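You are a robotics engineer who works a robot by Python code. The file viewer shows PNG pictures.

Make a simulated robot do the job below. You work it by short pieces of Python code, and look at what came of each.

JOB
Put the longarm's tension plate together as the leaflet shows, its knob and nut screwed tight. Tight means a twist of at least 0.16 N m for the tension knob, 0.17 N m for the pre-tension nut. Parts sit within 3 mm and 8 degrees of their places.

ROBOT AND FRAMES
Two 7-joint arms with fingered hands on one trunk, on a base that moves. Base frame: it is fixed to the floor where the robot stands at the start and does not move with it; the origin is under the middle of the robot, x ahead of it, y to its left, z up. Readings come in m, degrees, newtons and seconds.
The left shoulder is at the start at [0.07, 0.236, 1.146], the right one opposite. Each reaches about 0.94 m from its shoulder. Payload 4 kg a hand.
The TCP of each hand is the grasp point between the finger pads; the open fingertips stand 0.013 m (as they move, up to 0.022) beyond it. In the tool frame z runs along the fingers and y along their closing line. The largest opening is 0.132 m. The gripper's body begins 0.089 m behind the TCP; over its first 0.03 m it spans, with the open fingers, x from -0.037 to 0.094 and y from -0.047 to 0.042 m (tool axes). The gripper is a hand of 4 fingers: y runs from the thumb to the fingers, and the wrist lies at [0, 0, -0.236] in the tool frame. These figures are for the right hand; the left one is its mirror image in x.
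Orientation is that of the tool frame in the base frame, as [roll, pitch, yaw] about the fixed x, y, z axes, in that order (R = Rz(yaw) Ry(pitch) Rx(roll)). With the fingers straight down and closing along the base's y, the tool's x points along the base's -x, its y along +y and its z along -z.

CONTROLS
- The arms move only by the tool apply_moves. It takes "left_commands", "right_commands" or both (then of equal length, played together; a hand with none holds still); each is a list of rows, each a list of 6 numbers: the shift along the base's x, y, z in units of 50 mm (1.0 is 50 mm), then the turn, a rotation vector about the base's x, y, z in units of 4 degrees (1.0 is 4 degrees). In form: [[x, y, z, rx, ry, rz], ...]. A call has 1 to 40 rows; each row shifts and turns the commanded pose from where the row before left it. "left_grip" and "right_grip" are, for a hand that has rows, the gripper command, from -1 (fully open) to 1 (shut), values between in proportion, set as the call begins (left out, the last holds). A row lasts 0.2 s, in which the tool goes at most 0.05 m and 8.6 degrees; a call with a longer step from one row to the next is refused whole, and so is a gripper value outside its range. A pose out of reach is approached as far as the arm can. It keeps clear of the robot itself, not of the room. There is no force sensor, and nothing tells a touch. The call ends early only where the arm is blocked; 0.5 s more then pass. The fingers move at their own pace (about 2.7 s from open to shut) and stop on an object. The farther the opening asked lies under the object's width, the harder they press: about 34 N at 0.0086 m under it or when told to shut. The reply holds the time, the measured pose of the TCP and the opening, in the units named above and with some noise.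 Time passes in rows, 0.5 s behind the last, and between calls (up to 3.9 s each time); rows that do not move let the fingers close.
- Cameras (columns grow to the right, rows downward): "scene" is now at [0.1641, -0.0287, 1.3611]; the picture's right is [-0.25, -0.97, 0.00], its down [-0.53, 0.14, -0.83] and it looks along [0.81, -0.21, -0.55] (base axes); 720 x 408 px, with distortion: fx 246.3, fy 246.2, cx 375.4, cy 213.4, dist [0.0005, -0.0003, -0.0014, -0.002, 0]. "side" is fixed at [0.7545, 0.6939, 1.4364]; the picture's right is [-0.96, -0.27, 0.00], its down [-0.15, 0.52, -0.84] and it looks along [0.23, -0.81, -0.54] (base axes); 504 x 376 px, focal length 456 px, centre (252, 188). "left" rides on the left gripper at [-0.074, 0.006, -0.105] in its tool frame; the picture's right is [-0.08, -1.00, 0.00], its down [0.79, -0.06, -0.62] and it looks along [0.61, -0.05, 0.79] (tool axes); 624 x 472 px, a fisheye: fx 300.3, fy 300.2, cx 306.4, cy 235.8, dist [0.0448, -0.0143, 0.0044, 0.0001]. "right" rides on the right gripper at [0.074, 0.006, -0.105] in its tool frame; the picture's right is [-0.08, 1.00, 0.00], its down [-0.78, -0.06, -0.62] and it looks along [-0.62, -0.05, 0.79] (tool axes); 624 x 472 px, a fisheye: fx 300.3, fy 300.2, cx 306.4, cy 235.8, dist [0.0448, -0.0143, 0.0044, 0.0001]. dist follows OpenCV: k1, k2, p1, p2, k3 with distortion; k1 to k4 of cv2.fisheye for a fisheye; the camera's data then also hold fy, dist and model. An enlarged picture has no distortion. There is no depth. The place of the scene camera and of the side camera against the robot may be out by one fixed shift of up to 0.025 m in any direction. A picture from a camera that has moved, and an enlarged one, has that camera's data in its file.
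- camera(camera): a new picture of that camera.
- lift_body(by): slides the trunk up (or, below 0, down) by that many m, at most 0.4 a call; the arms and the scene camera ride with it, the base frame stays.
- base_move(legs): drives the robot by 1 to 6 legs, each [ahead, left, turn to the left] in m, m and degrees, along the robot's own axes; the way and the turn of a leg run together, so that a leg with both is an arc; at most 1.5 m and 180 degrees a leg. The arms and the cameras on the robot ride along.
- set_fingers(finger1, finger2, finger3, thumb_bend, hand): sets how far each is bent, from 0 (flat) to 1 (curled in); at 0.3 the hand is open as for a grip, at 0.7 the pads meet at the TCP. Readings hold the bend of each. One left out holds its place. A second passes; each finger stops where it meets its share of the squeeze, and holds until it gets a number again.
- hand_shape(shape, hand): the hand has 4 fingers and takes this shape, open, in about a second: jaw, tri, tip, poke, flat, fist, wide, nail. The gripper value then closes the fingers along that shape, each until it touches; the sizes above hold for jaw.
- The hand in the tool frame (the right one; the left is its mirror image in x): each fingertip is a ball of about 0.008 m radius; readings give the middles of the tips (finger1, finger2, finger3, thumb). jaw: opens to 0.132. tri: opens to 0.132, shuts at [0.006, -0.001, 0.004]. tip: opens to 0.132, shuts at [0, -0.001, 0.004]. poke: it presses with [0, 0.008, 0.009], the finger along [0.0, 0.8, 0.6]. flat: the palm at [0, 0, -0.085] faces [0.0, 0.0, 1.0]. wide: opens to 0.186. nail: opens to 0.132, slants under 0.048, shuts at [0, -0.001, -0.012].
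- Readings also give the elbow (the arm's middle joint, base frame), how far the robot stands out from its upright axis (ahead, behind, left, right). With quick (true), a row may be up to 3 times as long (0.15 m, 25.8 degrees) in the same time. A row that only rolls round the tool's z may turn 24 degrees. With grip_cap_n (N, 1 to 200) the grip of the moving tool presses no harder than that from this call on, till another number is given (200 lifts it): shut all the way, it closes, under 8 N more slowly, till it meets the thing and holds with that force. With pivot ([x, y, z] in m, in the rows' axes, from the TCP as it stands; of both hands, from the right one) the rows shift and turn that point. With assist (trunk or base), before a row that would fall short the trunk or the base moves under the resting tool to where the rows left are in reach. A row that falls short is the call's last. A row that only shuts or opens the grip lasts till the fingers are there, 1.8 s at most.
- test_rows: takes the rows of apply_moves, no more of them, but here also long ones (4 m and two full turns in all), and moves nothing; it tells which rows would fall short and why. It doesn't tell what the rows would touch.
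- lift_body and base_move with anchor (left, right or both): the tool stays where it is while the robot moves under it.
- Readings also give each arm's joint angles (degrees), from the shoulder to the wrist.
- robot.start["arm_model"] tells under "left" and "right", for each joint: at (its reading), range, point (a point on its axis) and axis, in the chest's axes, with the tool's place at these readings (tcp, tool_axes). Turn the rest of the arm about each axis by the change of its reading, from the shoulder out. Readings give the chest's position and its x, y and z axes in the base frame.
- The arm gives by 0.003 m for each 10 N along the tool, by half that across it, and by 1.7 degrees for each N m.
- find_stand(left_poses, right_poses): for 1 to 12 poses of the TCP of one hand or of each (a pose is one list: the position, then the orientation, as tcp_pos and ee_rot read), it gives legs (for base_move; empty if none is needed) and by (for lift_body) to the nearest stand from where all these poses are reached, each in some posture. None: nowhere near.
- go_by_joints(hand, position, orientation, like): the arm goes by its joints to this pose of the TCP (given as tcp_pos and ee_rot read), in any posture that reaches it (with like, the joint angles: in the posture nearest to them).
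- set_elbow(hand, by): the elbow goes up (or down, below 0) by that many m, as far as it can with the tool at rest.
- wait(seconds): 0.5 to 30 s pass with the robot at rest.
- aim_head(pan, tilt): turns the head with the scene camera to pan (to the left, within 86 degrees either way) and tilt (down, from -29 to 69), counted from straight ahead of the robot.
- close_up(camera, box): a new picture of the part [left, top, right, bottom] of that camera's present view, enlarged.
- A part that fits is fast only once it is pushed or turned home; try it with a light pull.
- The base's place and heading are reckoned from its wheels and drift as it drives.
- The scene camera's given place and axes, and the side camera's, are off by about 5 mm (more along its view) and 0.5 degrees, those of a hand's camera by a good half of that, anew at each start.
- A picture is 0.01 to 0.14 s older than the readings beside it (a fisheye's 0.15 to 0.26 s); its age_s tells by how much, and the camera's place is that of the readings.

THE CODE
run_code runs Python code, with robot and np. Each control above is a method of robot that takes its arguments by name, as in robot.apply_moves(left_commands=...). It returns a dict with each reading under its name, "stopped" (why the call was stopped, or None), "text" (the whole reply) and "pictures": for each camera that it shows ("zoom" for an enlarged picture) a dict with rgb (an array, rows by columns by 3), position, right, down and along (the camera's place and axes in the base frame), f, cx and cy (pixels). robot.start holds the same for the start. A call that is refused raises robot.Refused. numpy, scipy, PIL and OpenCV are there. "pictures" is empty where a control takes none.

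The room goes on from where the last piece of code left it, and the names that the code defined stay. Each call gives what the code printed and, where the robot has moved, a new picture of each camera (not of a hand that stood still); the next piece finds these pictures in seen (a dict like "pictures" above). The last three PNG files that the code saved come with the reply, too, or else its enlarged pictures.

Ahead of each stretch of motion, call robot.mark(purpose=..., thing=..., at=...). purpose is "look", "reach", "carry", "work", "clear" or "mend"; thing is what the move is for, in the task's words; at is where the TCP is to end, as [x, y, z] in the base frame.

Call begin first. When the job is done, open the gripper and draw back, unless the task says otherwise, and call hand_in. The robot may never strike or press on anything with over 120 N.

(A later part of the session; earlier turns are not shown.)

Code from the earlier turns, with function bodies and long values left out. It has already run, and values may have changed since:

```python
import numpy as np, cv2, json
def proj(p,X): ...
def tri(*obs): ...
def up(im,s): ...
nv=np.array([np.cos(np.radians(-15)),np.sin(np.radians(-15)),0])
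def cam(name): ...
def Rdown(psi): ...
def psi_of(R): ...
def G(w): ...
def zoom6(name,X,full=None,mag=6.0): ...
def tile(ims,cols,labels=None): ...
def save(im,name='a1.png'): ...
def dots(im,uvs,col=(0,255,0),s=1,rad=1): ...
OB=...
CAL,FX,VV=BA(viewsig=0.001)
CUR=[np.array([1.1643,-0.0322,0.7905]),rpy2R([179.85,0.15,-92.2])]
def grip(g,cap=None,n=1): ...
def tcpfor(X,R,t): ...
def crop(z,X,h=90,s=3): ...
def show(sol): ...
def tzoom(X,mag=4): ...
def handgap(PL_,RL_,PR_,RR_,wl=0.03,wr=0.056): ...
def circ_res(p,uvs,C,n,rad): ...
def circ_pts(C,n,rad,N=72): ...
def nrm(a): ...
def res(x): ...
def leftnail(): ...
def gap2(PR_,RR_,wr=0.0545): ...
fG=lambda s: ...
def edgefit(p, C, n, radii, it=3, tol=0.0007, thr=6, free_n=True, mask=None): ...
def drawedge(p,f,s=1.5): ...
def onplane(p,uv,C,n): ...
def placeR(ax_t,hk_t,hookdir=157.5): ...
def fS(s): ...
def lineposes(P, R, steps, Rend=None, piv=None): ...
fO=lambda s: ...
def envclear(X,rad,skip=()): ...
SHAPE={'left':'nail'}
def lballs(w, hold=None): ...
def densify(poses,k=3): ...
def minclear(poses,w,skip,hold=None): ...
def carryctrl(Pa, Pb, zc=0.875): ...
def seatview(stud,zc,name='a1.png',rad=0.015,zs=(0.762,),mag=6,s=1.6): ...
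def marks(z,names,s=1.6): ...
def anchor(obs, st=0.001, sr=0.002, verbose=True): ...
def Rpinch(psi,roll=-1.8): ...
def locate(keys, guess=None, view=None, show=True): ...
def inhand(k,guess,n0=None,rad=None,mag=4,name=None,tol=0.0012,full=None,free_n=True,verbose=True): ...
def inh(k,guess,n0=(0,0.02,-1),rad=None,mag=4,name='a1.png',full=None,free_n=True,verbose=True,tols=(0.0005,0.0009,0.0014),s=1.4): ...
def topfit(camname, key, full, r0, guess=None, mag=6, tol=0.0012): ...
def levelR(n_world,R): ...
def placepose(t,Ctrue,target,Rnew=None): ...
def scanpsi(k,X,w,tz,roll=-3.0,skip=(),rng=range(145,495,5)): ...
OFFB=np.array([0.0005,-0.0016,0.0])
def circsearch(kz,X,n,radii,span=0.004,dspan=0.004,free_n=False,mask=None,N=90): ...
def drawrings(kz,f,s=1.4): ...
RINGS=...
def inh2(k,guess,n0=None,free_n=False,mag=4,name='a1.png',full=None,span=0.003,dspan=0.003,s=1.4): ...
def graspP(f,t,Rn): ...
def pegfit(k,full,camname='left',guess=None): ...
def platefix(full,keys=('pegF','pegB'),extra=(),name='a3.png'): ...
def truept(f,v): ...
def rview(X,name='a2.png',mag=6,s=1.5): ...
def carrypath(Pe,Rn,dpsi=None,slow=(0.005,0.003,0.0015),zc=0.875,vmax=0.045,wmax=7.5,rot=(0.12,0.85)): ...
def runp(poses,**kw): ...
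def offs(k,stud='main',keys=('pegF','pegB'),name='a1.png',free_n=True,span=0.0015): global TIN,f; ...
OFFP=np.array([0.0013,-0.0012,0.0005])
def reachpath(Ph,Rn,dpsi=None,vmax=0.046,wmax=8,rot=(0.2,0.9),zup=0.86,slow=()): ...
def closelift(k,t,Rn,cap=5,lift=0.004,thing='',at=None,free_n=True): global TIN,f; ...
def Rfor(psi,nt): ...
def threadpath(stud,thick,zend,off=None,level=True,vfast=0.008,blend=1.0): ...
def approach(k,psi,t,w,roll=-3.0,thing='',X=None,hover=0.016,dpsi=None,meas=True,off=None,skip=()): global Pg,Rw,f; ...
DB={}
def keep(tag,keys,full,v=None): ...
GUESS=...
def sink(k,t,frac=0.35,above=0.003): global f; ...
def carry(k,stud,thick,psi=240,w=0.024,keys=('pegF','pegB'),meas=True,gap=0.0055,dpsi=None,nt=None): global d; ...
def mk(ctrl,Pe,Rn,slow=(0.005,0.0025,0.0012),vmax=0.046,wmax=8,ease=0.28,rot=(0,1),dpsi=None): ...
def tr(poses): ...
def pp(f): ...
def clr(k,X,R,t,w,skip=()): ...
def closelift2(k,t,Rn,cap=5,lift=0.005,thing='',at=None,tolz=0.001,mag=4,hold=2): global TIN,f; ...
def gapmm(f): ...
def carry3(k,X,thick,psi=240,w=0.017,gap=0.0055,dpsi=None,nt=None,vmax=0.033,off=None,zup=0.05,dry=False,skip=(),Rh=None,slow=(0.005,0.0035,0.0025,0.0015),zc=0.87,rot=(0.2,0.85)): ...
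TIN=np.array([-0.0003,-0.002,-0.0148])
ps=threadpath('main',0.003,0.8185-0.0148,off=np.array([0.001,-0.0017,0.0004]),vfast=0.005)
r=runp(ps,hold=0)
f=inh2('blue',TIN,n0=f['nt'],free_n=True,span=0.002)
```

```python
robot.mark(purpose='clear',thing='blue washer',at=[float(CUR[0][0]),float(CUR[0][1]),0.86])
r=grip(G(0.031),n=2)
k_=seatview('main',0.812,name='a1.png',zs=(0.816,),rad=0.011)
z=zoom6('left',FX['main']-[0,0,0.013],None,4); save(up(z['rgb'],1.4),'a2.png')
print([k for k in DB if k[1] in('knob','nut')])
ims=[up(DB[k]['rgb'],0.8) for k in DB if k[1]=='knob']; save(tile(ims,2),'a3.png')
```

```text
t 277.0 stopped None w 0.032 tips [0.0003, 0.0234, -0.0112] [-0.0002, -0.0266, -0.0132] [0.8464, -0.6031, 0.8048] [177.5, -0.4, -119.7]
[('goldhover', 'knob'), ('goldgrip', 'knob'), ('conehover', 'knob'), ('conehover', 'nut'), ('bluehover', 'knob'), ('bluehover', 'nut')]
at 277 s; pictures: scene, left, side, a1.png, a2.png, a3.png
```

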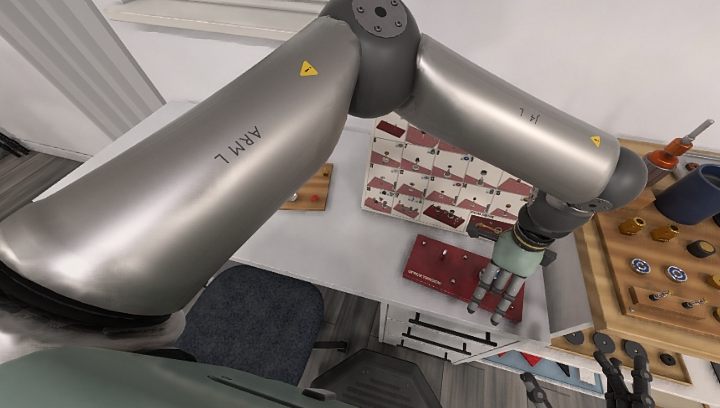

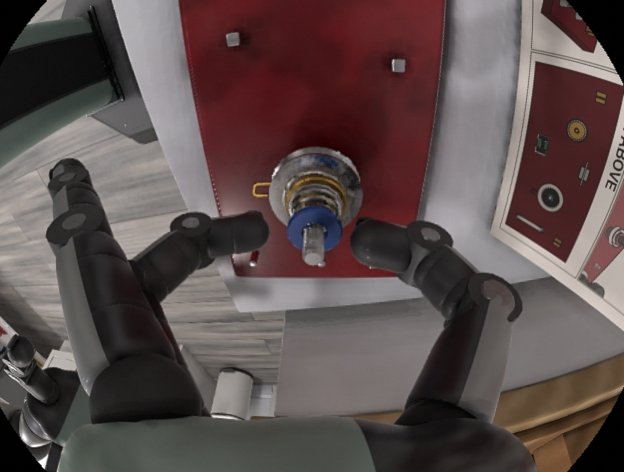

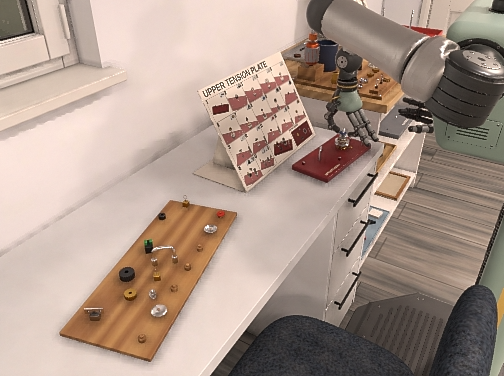

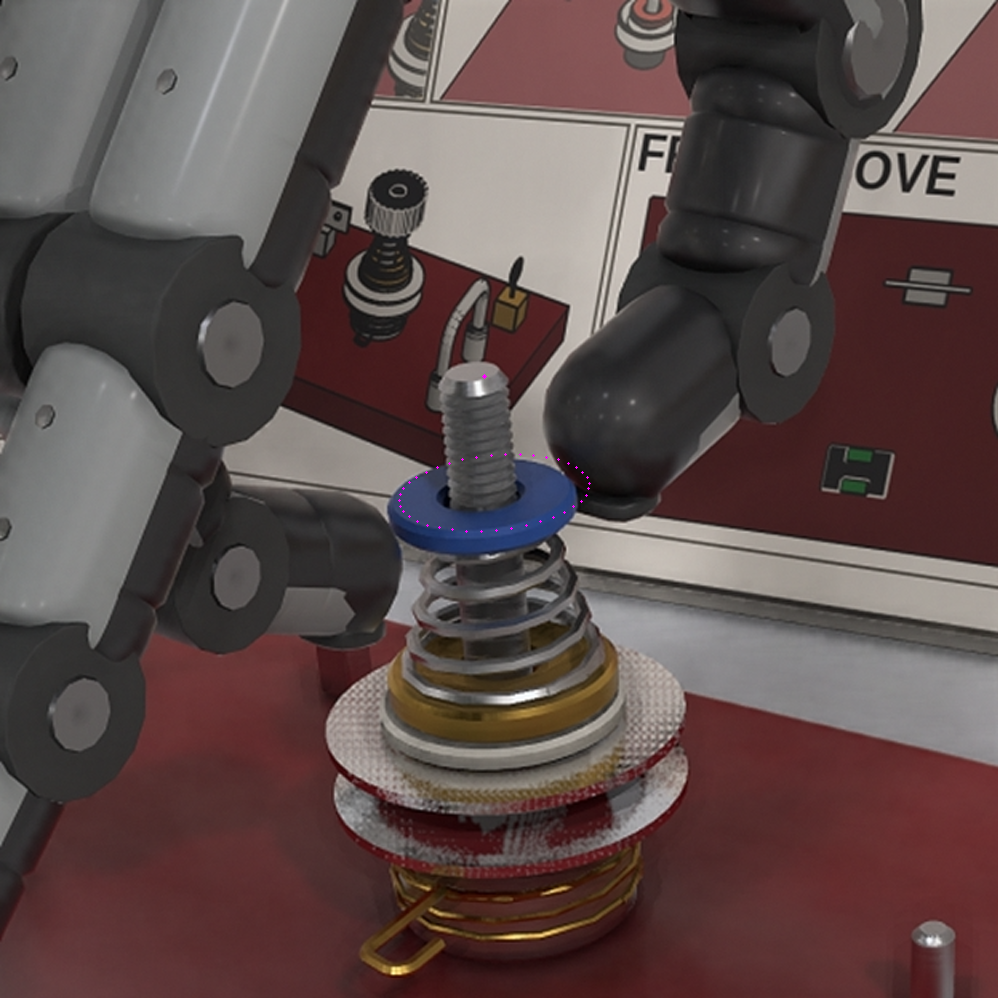

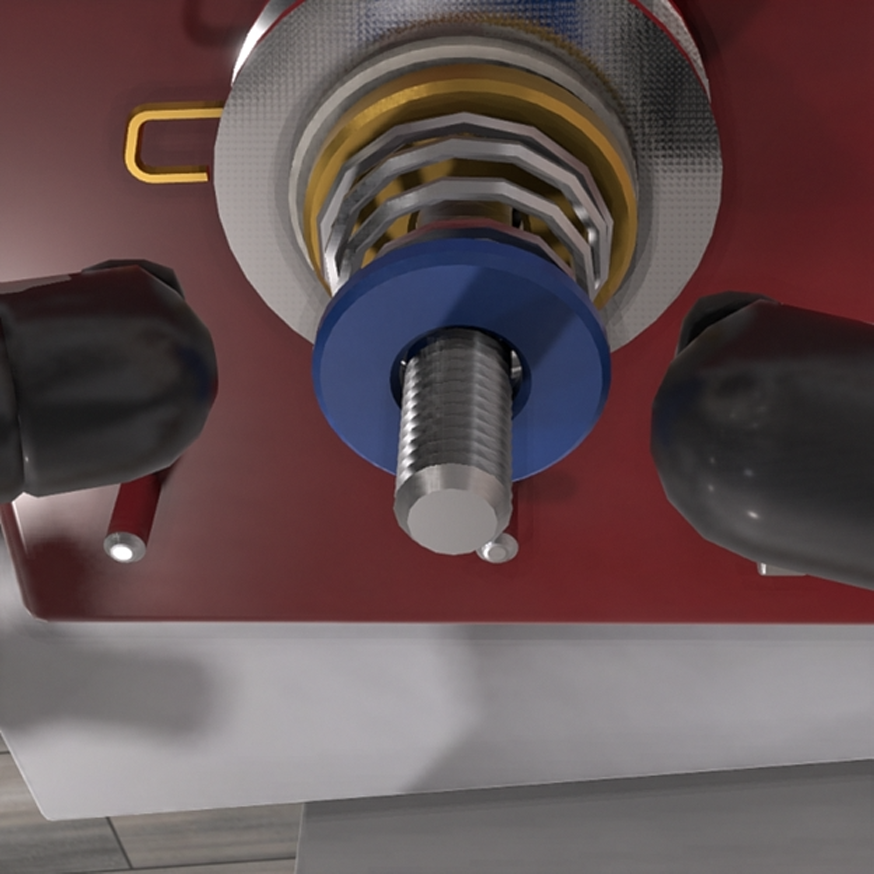

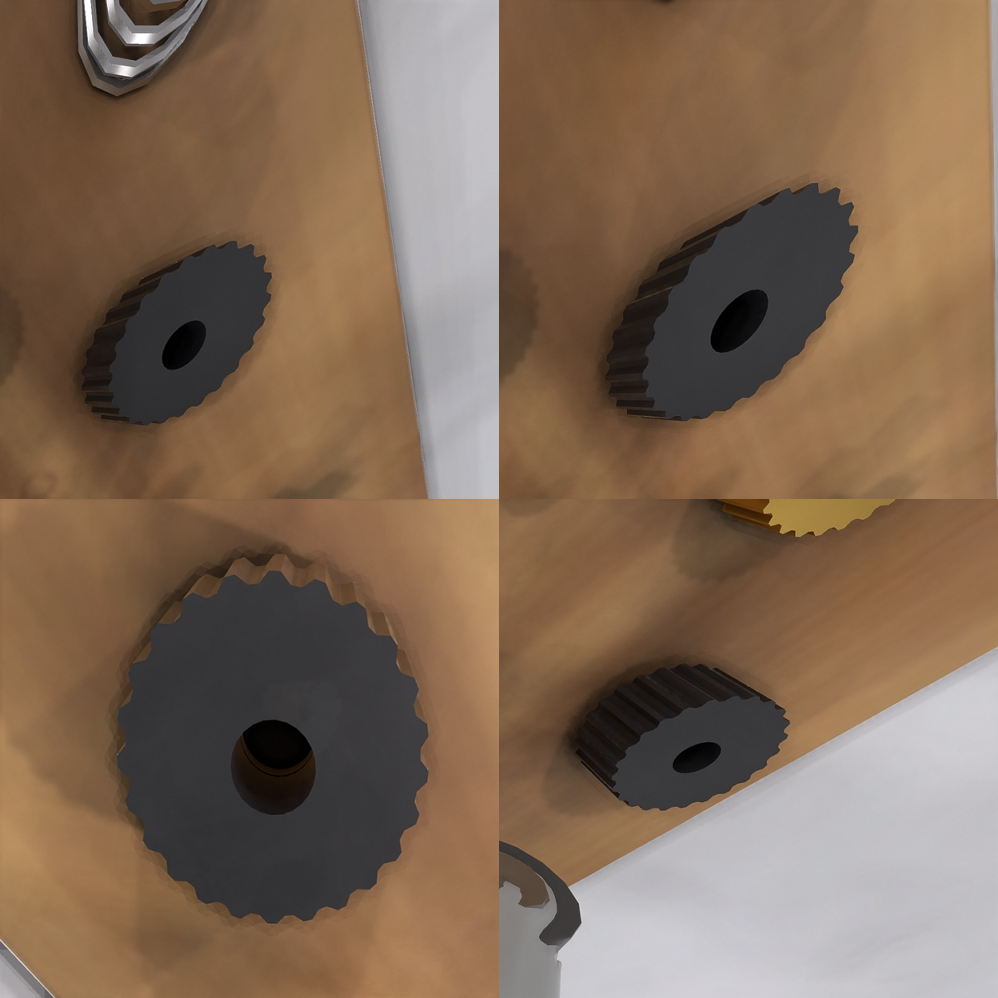

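```python
ks=[k for k in DB if k[1]=='knob']; px=[(184,345),(240,321),(274,268),(198,258)]
X,e=tri(*[(DB[k],np.array(p)/0.8) for k,p in zip(ks[:3],px)]); print(X,e)
ims=[]
for k in ks:
    ff=circsearch(DB[k],X,[0,0,1],[(0.0044,0,1),(0.0157,0,0.5)],span=0.003,dspan=0.003); print(k,ff['C'],ff['score'])
    im=up(DB[k]['rgb'],1.0)
    for dz,col in ((0,(0,255,0)),(-0.016,(255,0,255)),(-0.018,(0,255,255))):
        dots(im,[proj(DB[k],Y) for Y in circ_pts(ff['C']+[0,0,dz],np.array([0,0,1.]),0.0162,60)],col=col)
    ims.append(im)
save(tile(ims,2),'a1.png')
SHAPE['left']='tip'
scanpsi('knob',X,0.044,-0.003,roll=0)
def jballs(w):
    out=[]
    def seg(a,b,r):
        for s in np.linspace(0,1,7): out.append([*(np.array(a)+(np.array(b)-np.array(a))*s),r])
    y=w/2+0.007
    for x in (-0.023,0,0.023): seg([x,y,0.0055],[x,y+0.017,-0.0115],0.009); seg([x,y+0.017,-0.0115],[x,y*0.6+0.034,-0.045],0.0105)
    seg([0,-y-0.003,0.004],[0,-y-0.013,-0.017],0.0098); seg([0,-y-0.013,-0.017],[0,-y*0.6-0.037,-0.046],0.0115)
    return np.array(out+[[-0.08,0.005,-0.11,0.022],[0.048,0,-0.13,0.016],[0,0,-0.135,0.045]])
o=[]
for psi in range(145,495,5):
    R=Rdown(psi); P=tcpfor(X,R,[0,-0.001,-0.003]); B=jballs(0.044); c=envclear(P+B[:,:3]@R.T,B[:,3],('knob','board','desk'))
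    if c[0]>0.002: o.append(f"{psi}:{c[0]*1e3:.0f}")
print('jaw',' '.join(o))
for zt in (0.845,0.829):
    print(zt,[(psi,minclear([(np.r_[FX['main'][:2],zt],Rdown(psi))]*2,0.044,('main',))) for psi in range(70,425,20)])
```

```text
[1.2101 0.0951 0.7695] [0.0002, 0.0002, 0.0001]
('goldhover', 'knob') [1.2107 0.0941 0.7683] 0.9010936230330374
('goldgrip', 'knob') [1.2102 0.0947 0.7687] 0.9198943930084185
('conehover', 'knob') [1.2105 0.0954 0.7688] 0.7563887356964314
('bluehover', 'knob') [1.2127 0.0927 0.7692] 0.9938386341043133
knob 155:2 180:2 245:5 250:3 405:2 410:4 415:6 420:8 425:10 430:13 435:16 440:12 445:9 450:6 455:4 460:3 465:2 470:3 475:4 480:6 485:9 490:8
jaw 155:2 160:2 335:2 365:2 370:7 375:6 380:4 385:3 405:2 410:4 415:6 420:8 425:10 430:13 435:16 440:12 445:9 450:6 455:4 460:3 465:2 470:3 475:4 480:6 485:9 490:8
0.845 [(70, (0.0572, 'hook')), (90, (0.0573, 'hook')), (110, (0.0491, 'pre')), (130, (0.0341, 'pre')), (150, (0.039, 'pre')), (170, (0.0336, 'pre')), (190, (0.0466, 'pre')), (210, (0.0577, 'hook')), (230, (0.0566, 'hook')), (250, (0.0565, 'hook')), (270, (0.0566, 'hook')), (290, (0.0576, 'hook')), (310, (0.0518, 'bench')), (330, (0.0439, 'bench')), (350, (0.0448, 'bench')), (370, (0.0463, 'bench')), (390, (0.0587, 'hook')), (410, (0.0573, 'hook'))]
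0.829 [(70, (0.0412, 'hook')), (90, (0.0413, 'hook')), (110, (0.0416, 'pre')), (130, (0.0215, 'pre')), (150, (0.0262, 'pre')), (170, (0.0202, 'pre')), (190, (0.0387, 'pre')), (210, (0.0421, 'hook')), (230, (0.0406, 'hook')), (250, (0.0405, 'hook')), (270, (0.0406, 'hook')), (290, (0.042, 'hook')), (310, (0.0444, 'h2')), (330, (0.0439, 'bench')), (350, (0.0448, 'bench')), (370, (0.0463, 'bench')), (390, (0.0431, 'hook')), (410, (0.0414, 'hook'))]
at 277 s; pictures: a1.png
```

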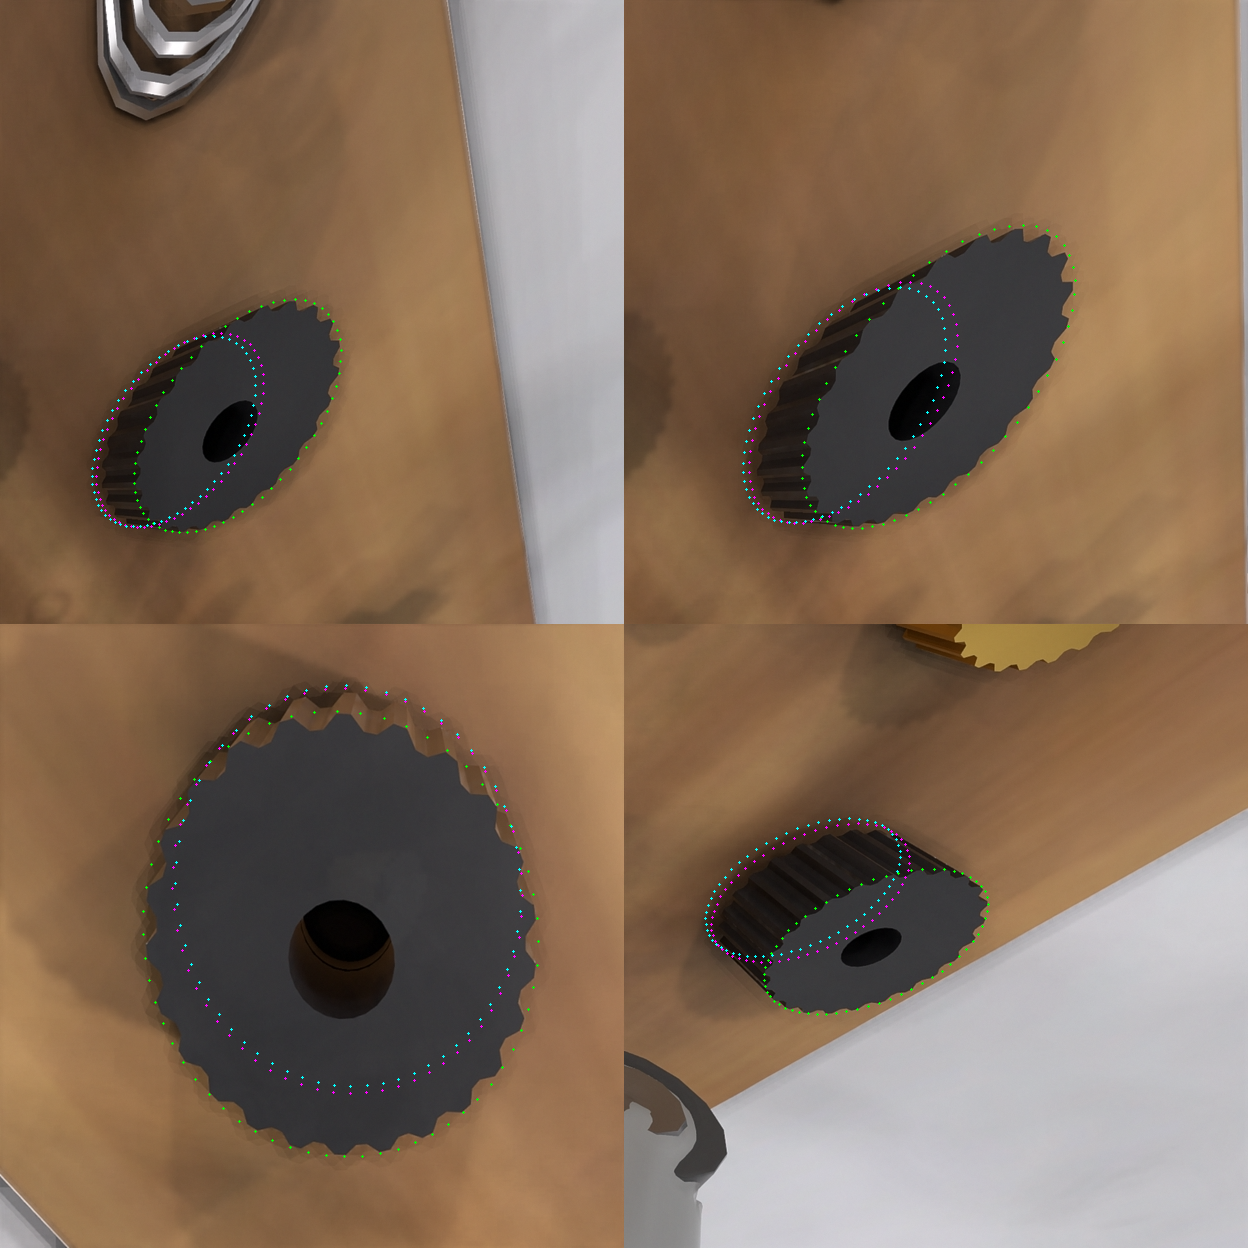

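```python
X=np.array([1.2105,0.0948,0.7686]); FX['knob']=X
z=zoom6('right',X,None,6); a=crop(z,X,80,4)
z2=zoom6('side',X,None,6); b=crop(z2,X,80,4)
save(tile([a,b],2),'a1.png')
p=cam('right')
z=robot.close_up(camera='right',box=[290,20,394,124])['pictures']['zoom']; save(up(z['rgb'],1.6),'a2.png')
z=robot.close_up(camera='left',box=[520,140,624,330])['pictures']['zoom']; save(up(z['rgb'],1.6),'a3.png')
```

```text
at 277 s; pictures: a1.png, a2.png, a3.png
```

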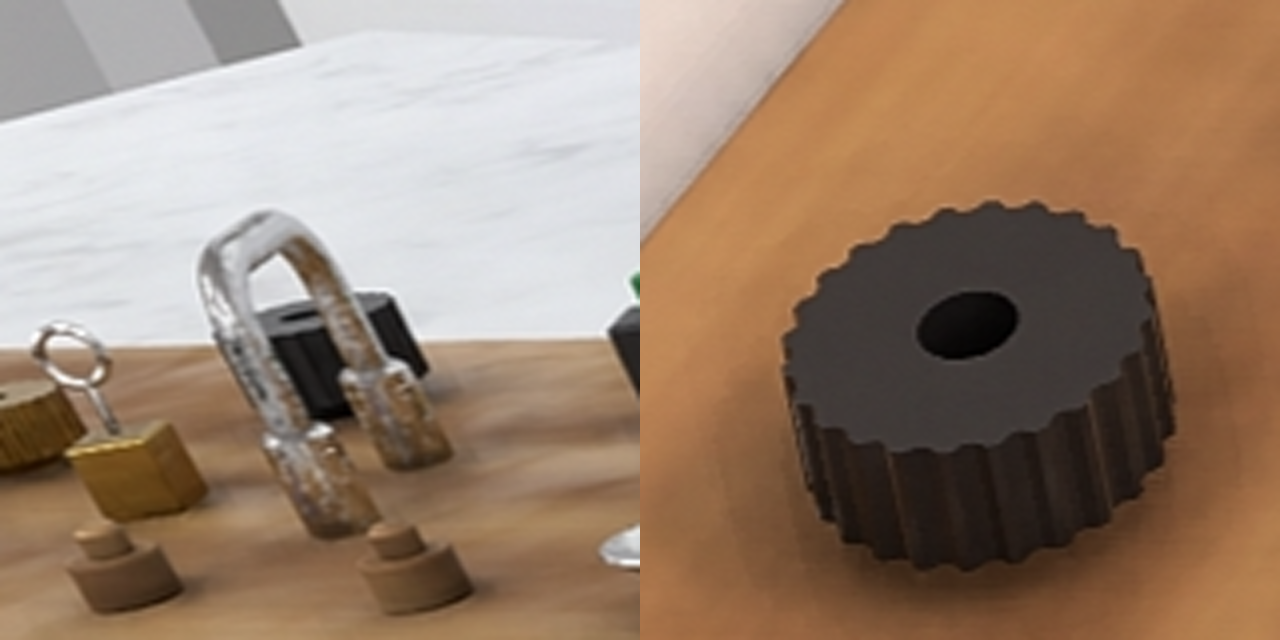

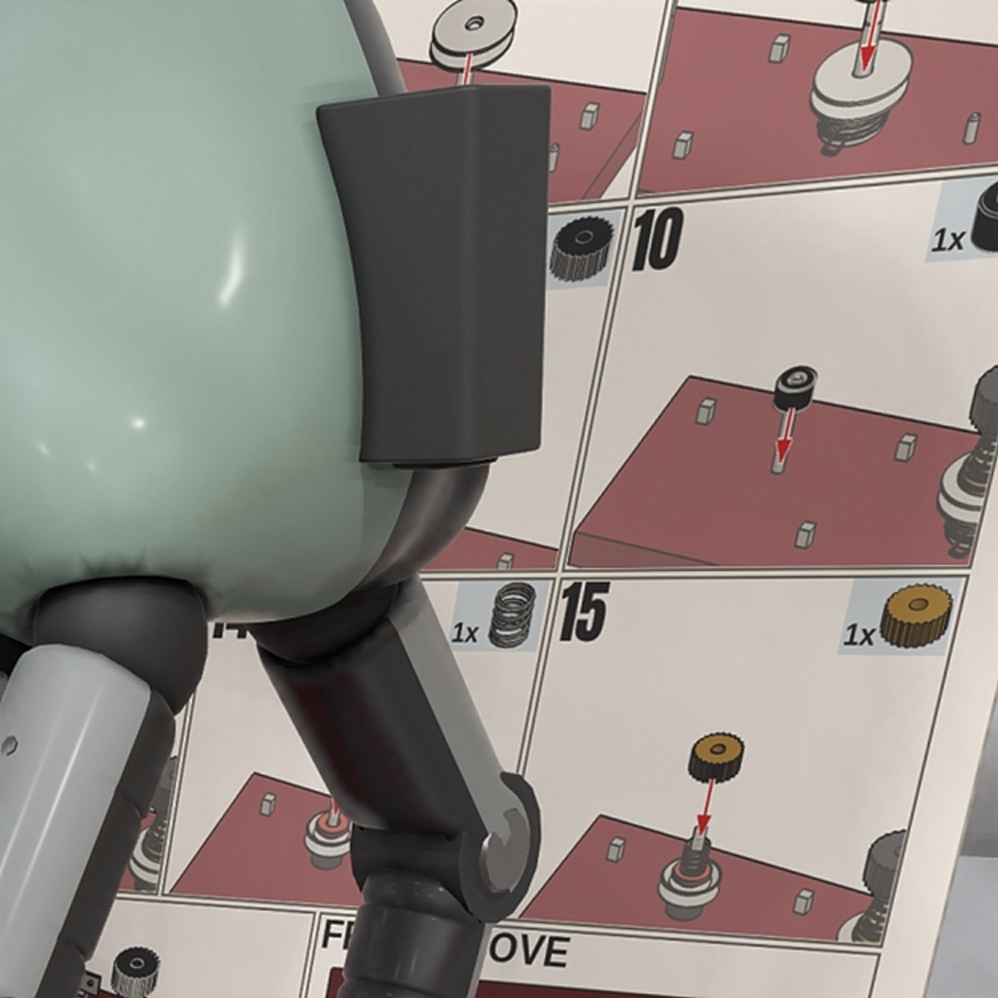

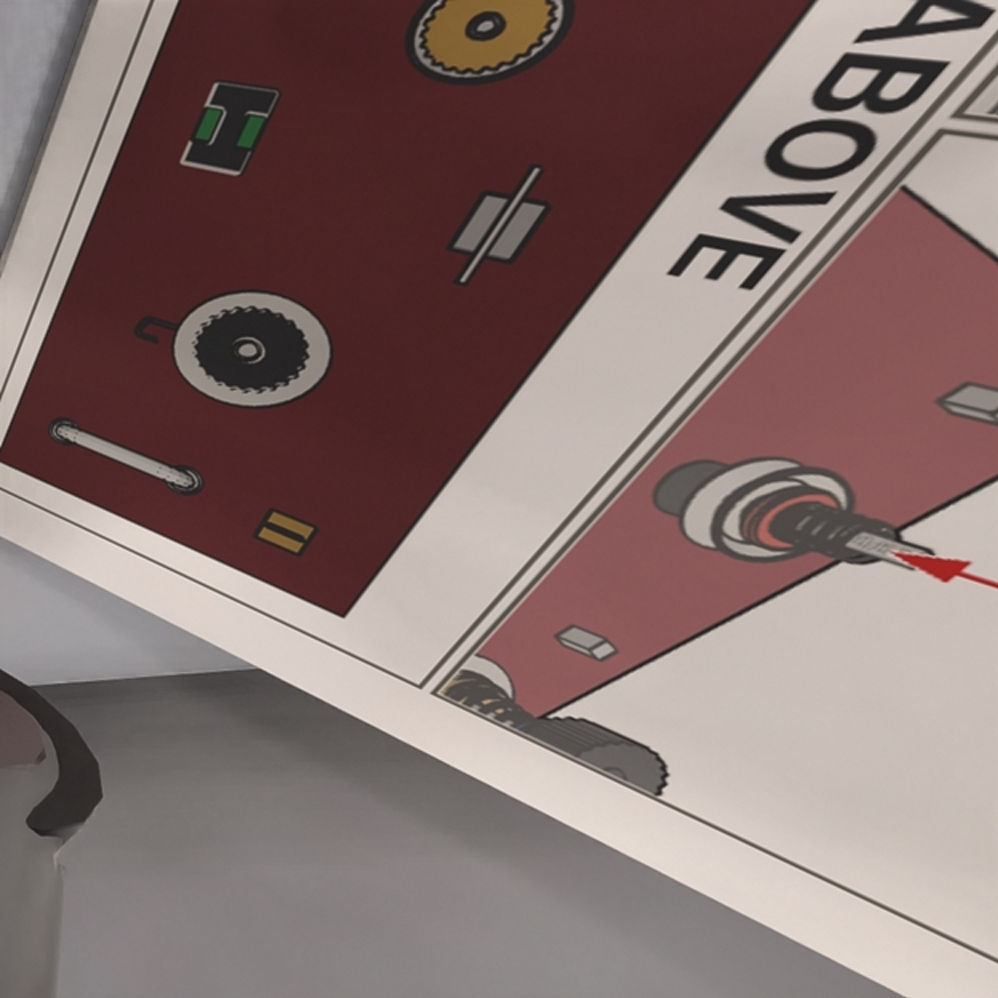

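```python
OB['main']=OB['main']+[(FX['main'][0],FX['main'][1],0.011,0.816)]
RINGS['knob']=[(0.0044,0,1),(0.0156,0,0.5)]
TK=np.array([0,-0.001,-0.0025]); Rw=Rdown(435); Pg=tcpfor(FX['knob'],Rw,TK)-OFFB; Ph=Pg+[0,0,0.024]
poses=reachpath(Ph,Rw,slow=(0.006,0.003,0.0015),dpsi=195,rot=(0.12,0.92))
print(len(poses),tr(poses),minclear(poses[2:],0.046,('knob',)),minclear(poses[:8],0.132,('knob',)),minclear([(Ph,Rw),(Pg,Rw)],0.046,('knob','board','desk')))
if 'every row' in tr(poses):
    r=robot.hand_shape(shape='tip',hand='left'); print(r['time'],r['left_width'],r['left_fingertips'])
    robot.mark(purpose='reach',thing='tension knob',at=[float(x) for x in Pg])
    r=runp(poses,grip=G(0.046),hold=1)
    f=inh2('knob',TK+[0,0,0.024],span=0.005); print('to grasp',((graspP(f,TK,Rw)-Pg)*1e3).round(1)); save(up(f['full']['rgb'],2),'a2.png')
    keep('knobhover',GUESS,f['full'])
```

```text
37 every row is in reach (0.0165, 'main') (0.0289, 'plate') (0.014, 'nut')
277.9 0.13 [[-0.022, 0.1007, -0.01], [-0.0005, 0.0721, 0.0046], [0.0233, 0.0998, -0.01], [-0.0003, -0.074, 0.0043]]
rows 37 t 286.2 stopped None P [1.2127 0.0944 0.79  ] err mm [ 1.72 -1.76 -0.07] rpy [-179.74    0.08   74.83] w 0.046 tips [-0.0005, 0.0296, 0.0047] [0.0003, -0.0324, 0.0044] q [96.9, 44.0, -131.7, 36.6, -70.4, 32.1, 85.5]
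knob in tool [-0.0016 -0.0021  0.0216] tilt deg (x,y) [-0.1 -0.3] world n [0. 0.] C [1.2101 0.0934 0.7684] score 0.89
to grasp [-1.6 -1.3 -0.1]
at 286 s; pictures: scene, right, left, side, a1.png, a2.png
```

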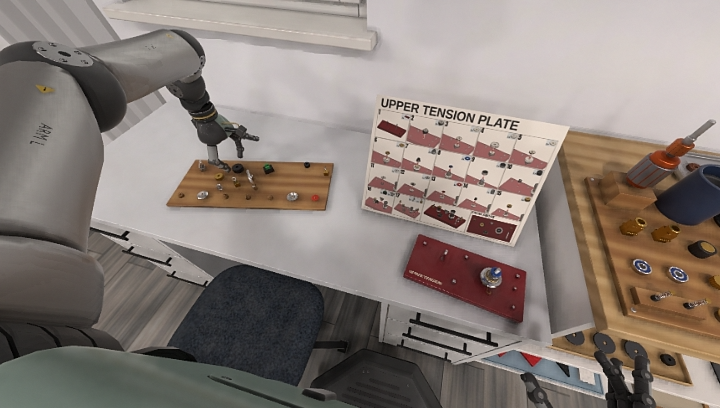

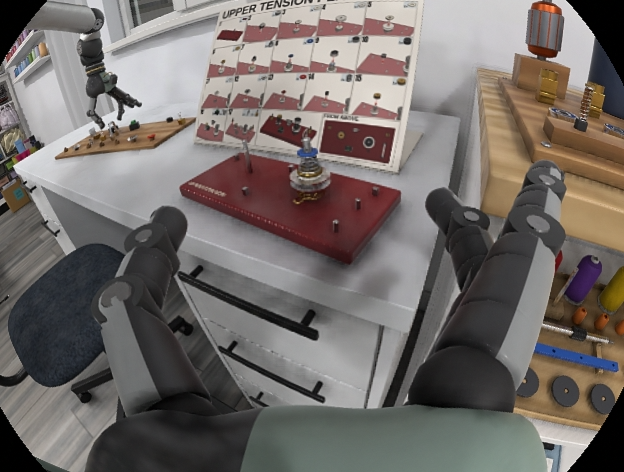

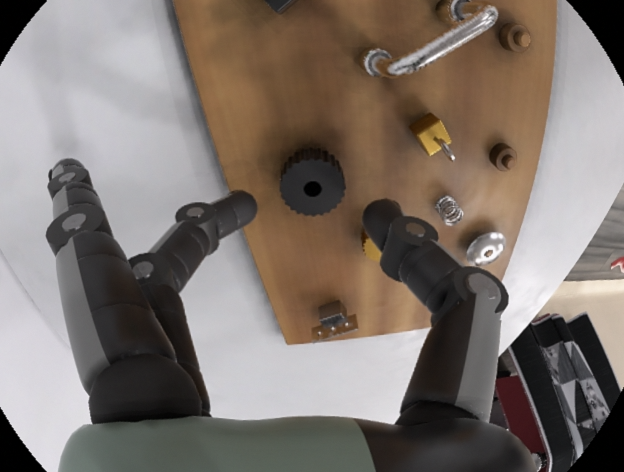

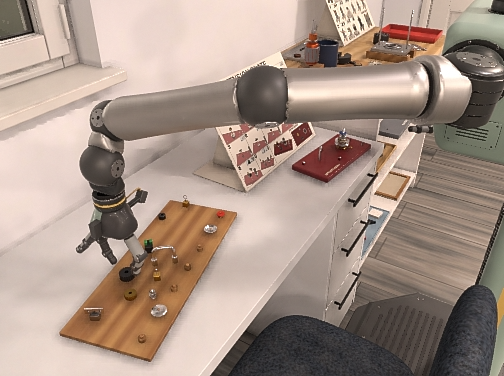

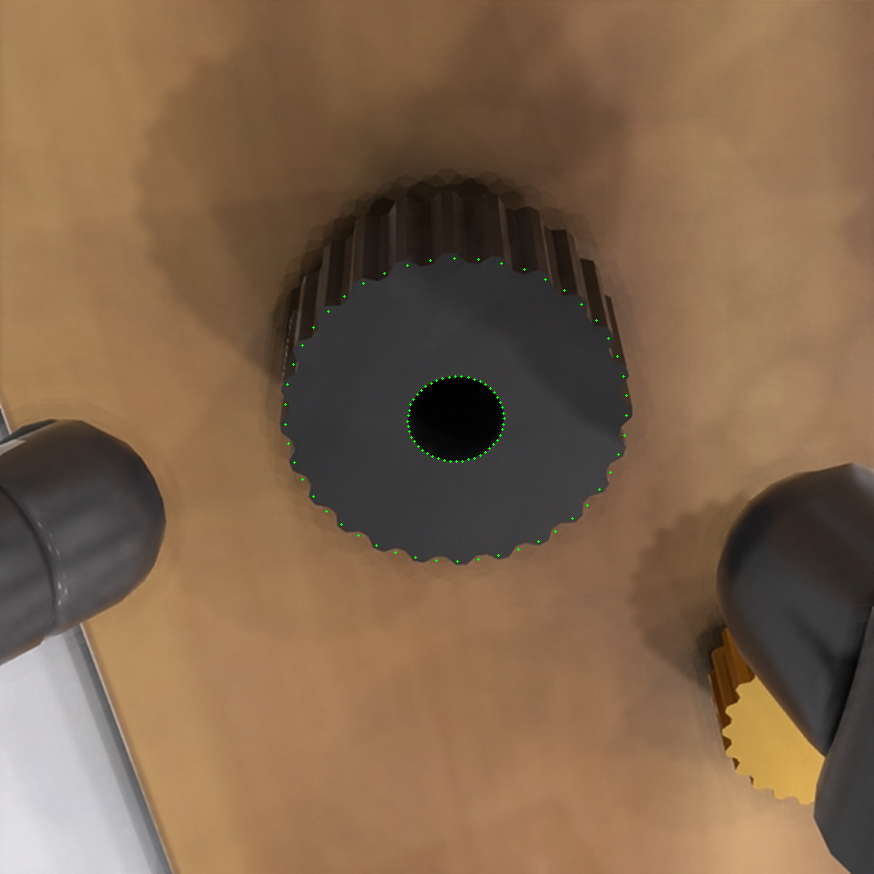

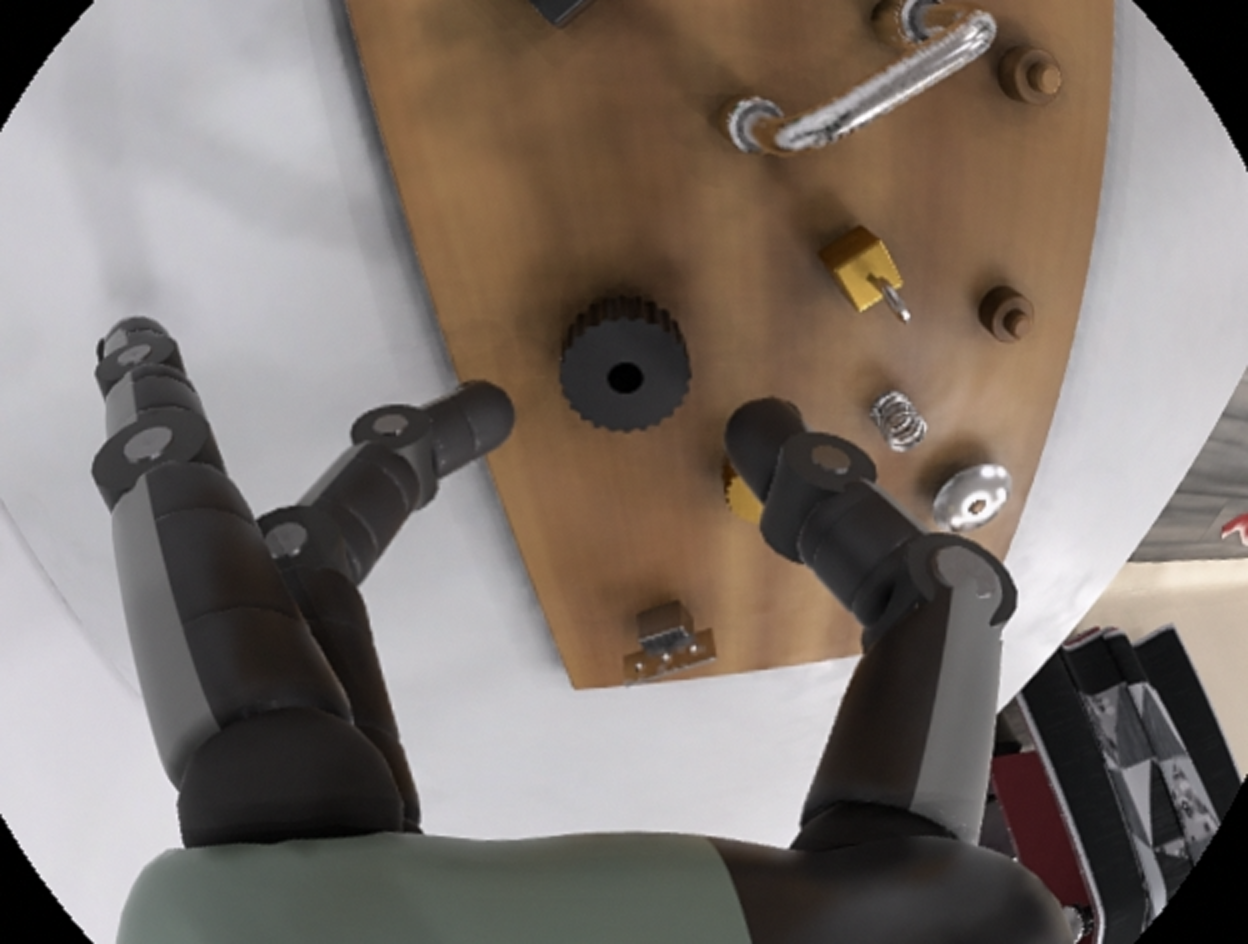

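```python
sink('knob',TK,frac=0.6)
r=closelift2('knob',TK,Rw,cap=10,lift=0.006,thing='tension knob',at=[0.8485,-0.6043,0.84])
save(up(f['full']['rgb'],2),'a2.png')
```

```text
rows 7 t 287.8 stopped None P [1.2112 0.0947 0.7698] err mm [ 1.23 -0.67  0.17] rpy [-179.69   -0.03   74.93] w 0.046 tips [-0.0005, 0.0296, 0.0047] [0.0003, -0.0324, 0.0044] q [94.3, 44.1, -130.4, 36.3, -68.5, 31.4, 86.4]
knob in tool [ 0.001  -0.0012  0.0029] tilt deg (x,y) [ 0.  -0.3] world n [0. 0.] C [1.2103 0.096  0.7669] score 0.89
to grasp [-0.9  0.3 -1.9]
rows 3 t 288.6 stopped None P [1.2109 0.0959 0.7645] err mm [ 0.88 -0.5   0.26] rpy [-179.8     0.11   74.88] w 0.0462 tips [-0.0003, 0.0313, 0.0052] [0.0003, -0.0324, 0.0044] q [93.5, 44.1, -130.3, 35.9, -67.9, 31.5, 86.4]
knob in tool [-0.0009 -0.0009 -0.0029] tilt deg (x,y) [-0.1 -0.2] world n [0. 0.] C [1.2098 0.0952 0.7674] score 0.87
t 290.5 stopped None w 0.0277 tips [0.0001, 0.0198, 0.0058] [0.0003, -0.0225, 0.0032] [1.2107, 0.095, 0.7645] [-179.6, 0.1, 74.9]
knob in tool [-0.0008 -0.0008 -0.0042] tilt deg (x,y) [ 0.4 -0.2] world n [0.2 0.4] C [1.2099 0.0956 0.7682] score 0.9
rows 4 t 291.5 stopped None P [1.2114 0.0955 0.7698] err mm [ 1.42 -0.87 -0.37] rpy [-179.7     0.07   74.88] w 0.0277 tips [0.0001, 0.0198, 0.0058] [0.0003, -0.0225, 0.0032] q [94.3, 44.1, -130.4, 36.0, -68.7, 31.5, 86.0]
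knob in tool [-0.0005 -0.0008 -0.0037] tilt deg (x,y) [ 0.1 -0. ] world n [0.3 0.1] C [1.2106 0.0952 0.7735] score 0.9
p open, closed, lifted 1.06 1.94 1.87
at 292 s; pictures: scene, left, side, a3.png, a1.png, a2.png
```

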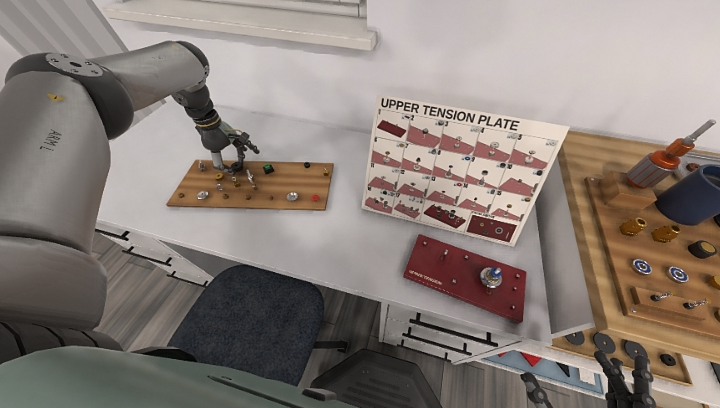

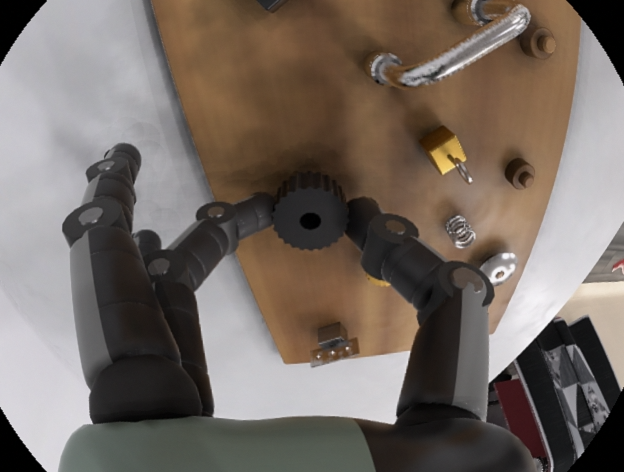

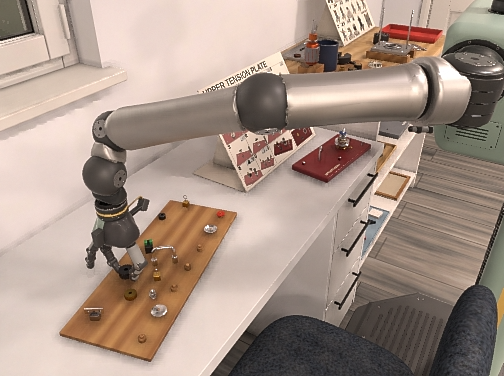

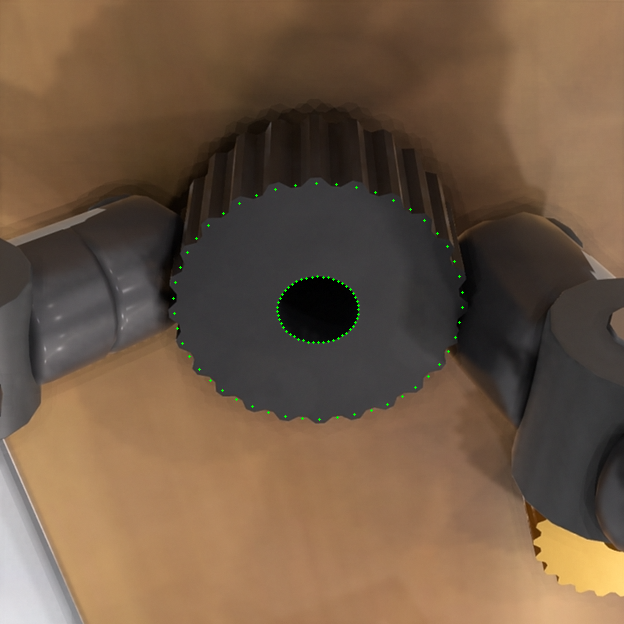

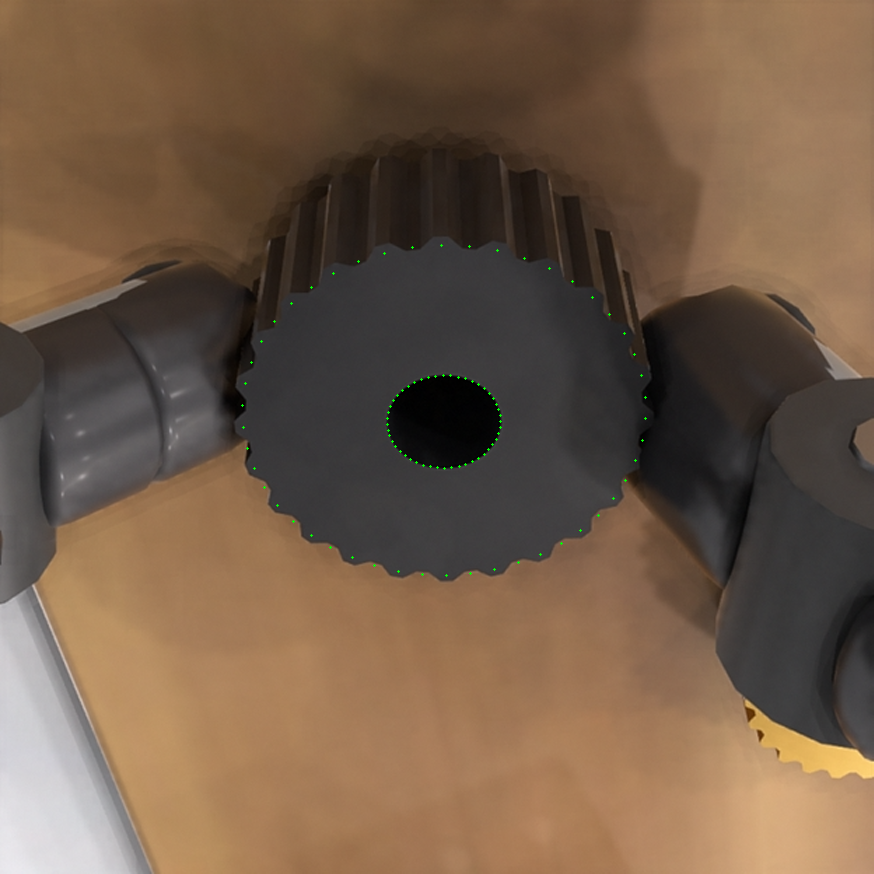

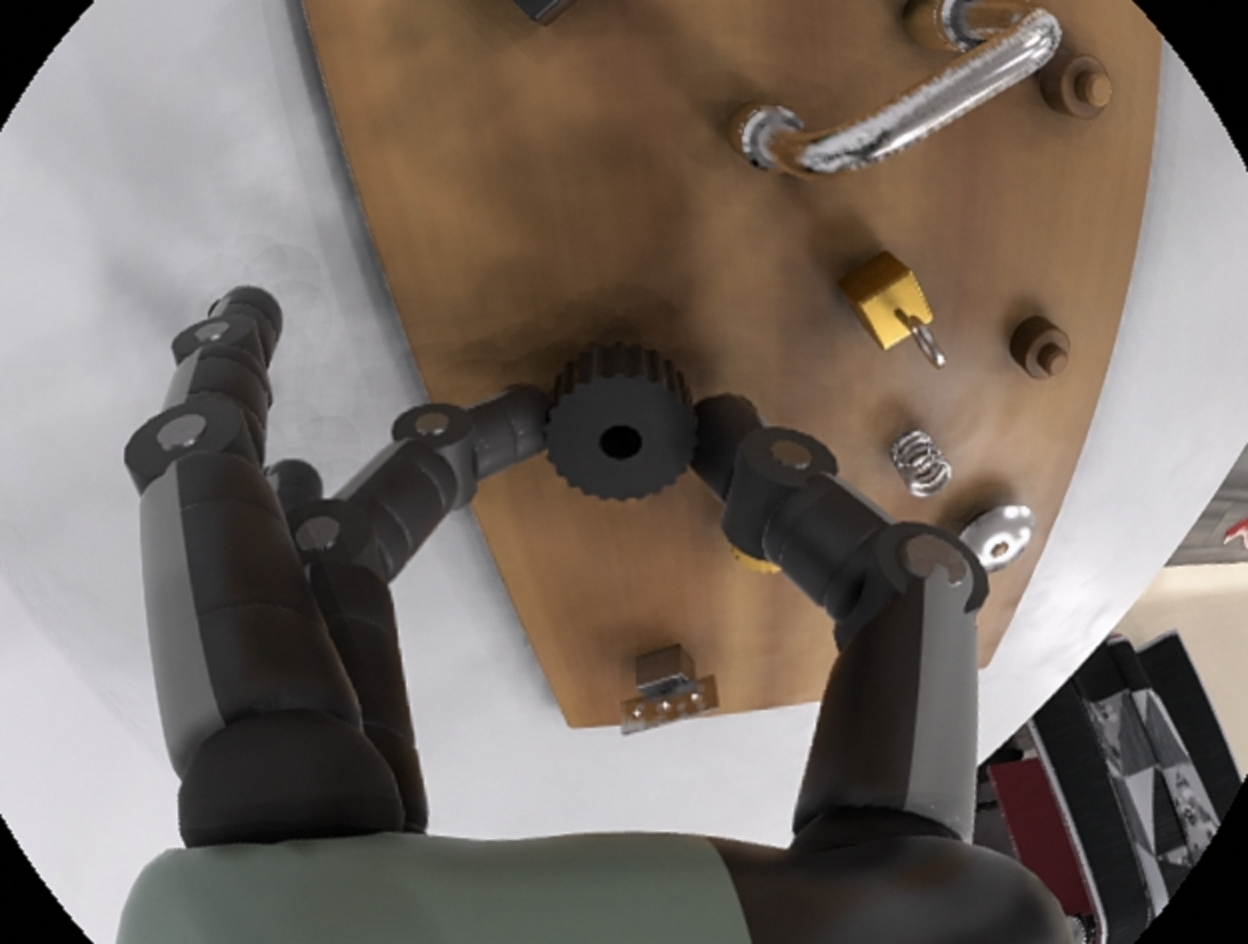

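```python
TIN=np.array([-0.0006,-0.0008,-0.0038])
ps=carry3('knob',FX['main'],0.0185,w=0.028,Rh=Rdown(410),dpsi=-25,zup=0.085,zc=0.89,vmax=0.038,dry=True)
print([np.round(p[0],3).tolist() for p in ps[:10]], minclear(ps[1:],0.028,('main',)))
r=carry3('knob',FX['main'],0.0185,w=0.028,Rh=Rdown(410),dpsi=-25,zup=0.085,zc=0.89,vmax=0.038)
if r:
    f=inh2('knob',TIN,n0=f['nt'],free_n=True,span=0.002); print(pp(f)); rview(FX['main']); save(up(f['full']['rgb'],2),'a3.png')
```

```text
32 (0.012, 'main') every row is in reach
[[1.21, 0.096, 0.77], [1.21, 0.096, 0.778], [1.21, 0.096, 0.792], [1.207, 0.092, 0.814], [1.195, 0.075, 0.834], [1.175, 0.046, 0.845], [1.156, 0.015, 0.851], [1.136, -0.016, 0.854], [1.117, -0.047, 0.857], [1.099, -0.079, 0.86]] (0.0212, 'nut')
32 (0.012, 'main') every row is in reach
rows 33 t 299.0 stopped None P [ 0.8492 -0.6045  0.8489] err mm [ 0.98 -2.29 -0.28] rpy [-179.94    0.17   50.09] w 0.0271 tips [0.0001, 0.0198, 0.0058] [0.0003, -0.0225, 0.0032] q [107.5, -16.7, -106.1, 83.6, -70.6, 19.1, 165.6]
knob in tool [-0.0013 -0.0003 -0.0048] tilt deg (x,y) [ 0.2 -1.1] world n [-0.5  0.9] C [ 0.8481 -0.6053  0.8537] score 0.81
1.9249658787456316
at 299 s; pictures: scene, right, left, side, a1.png, a2.png, a3.png
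```

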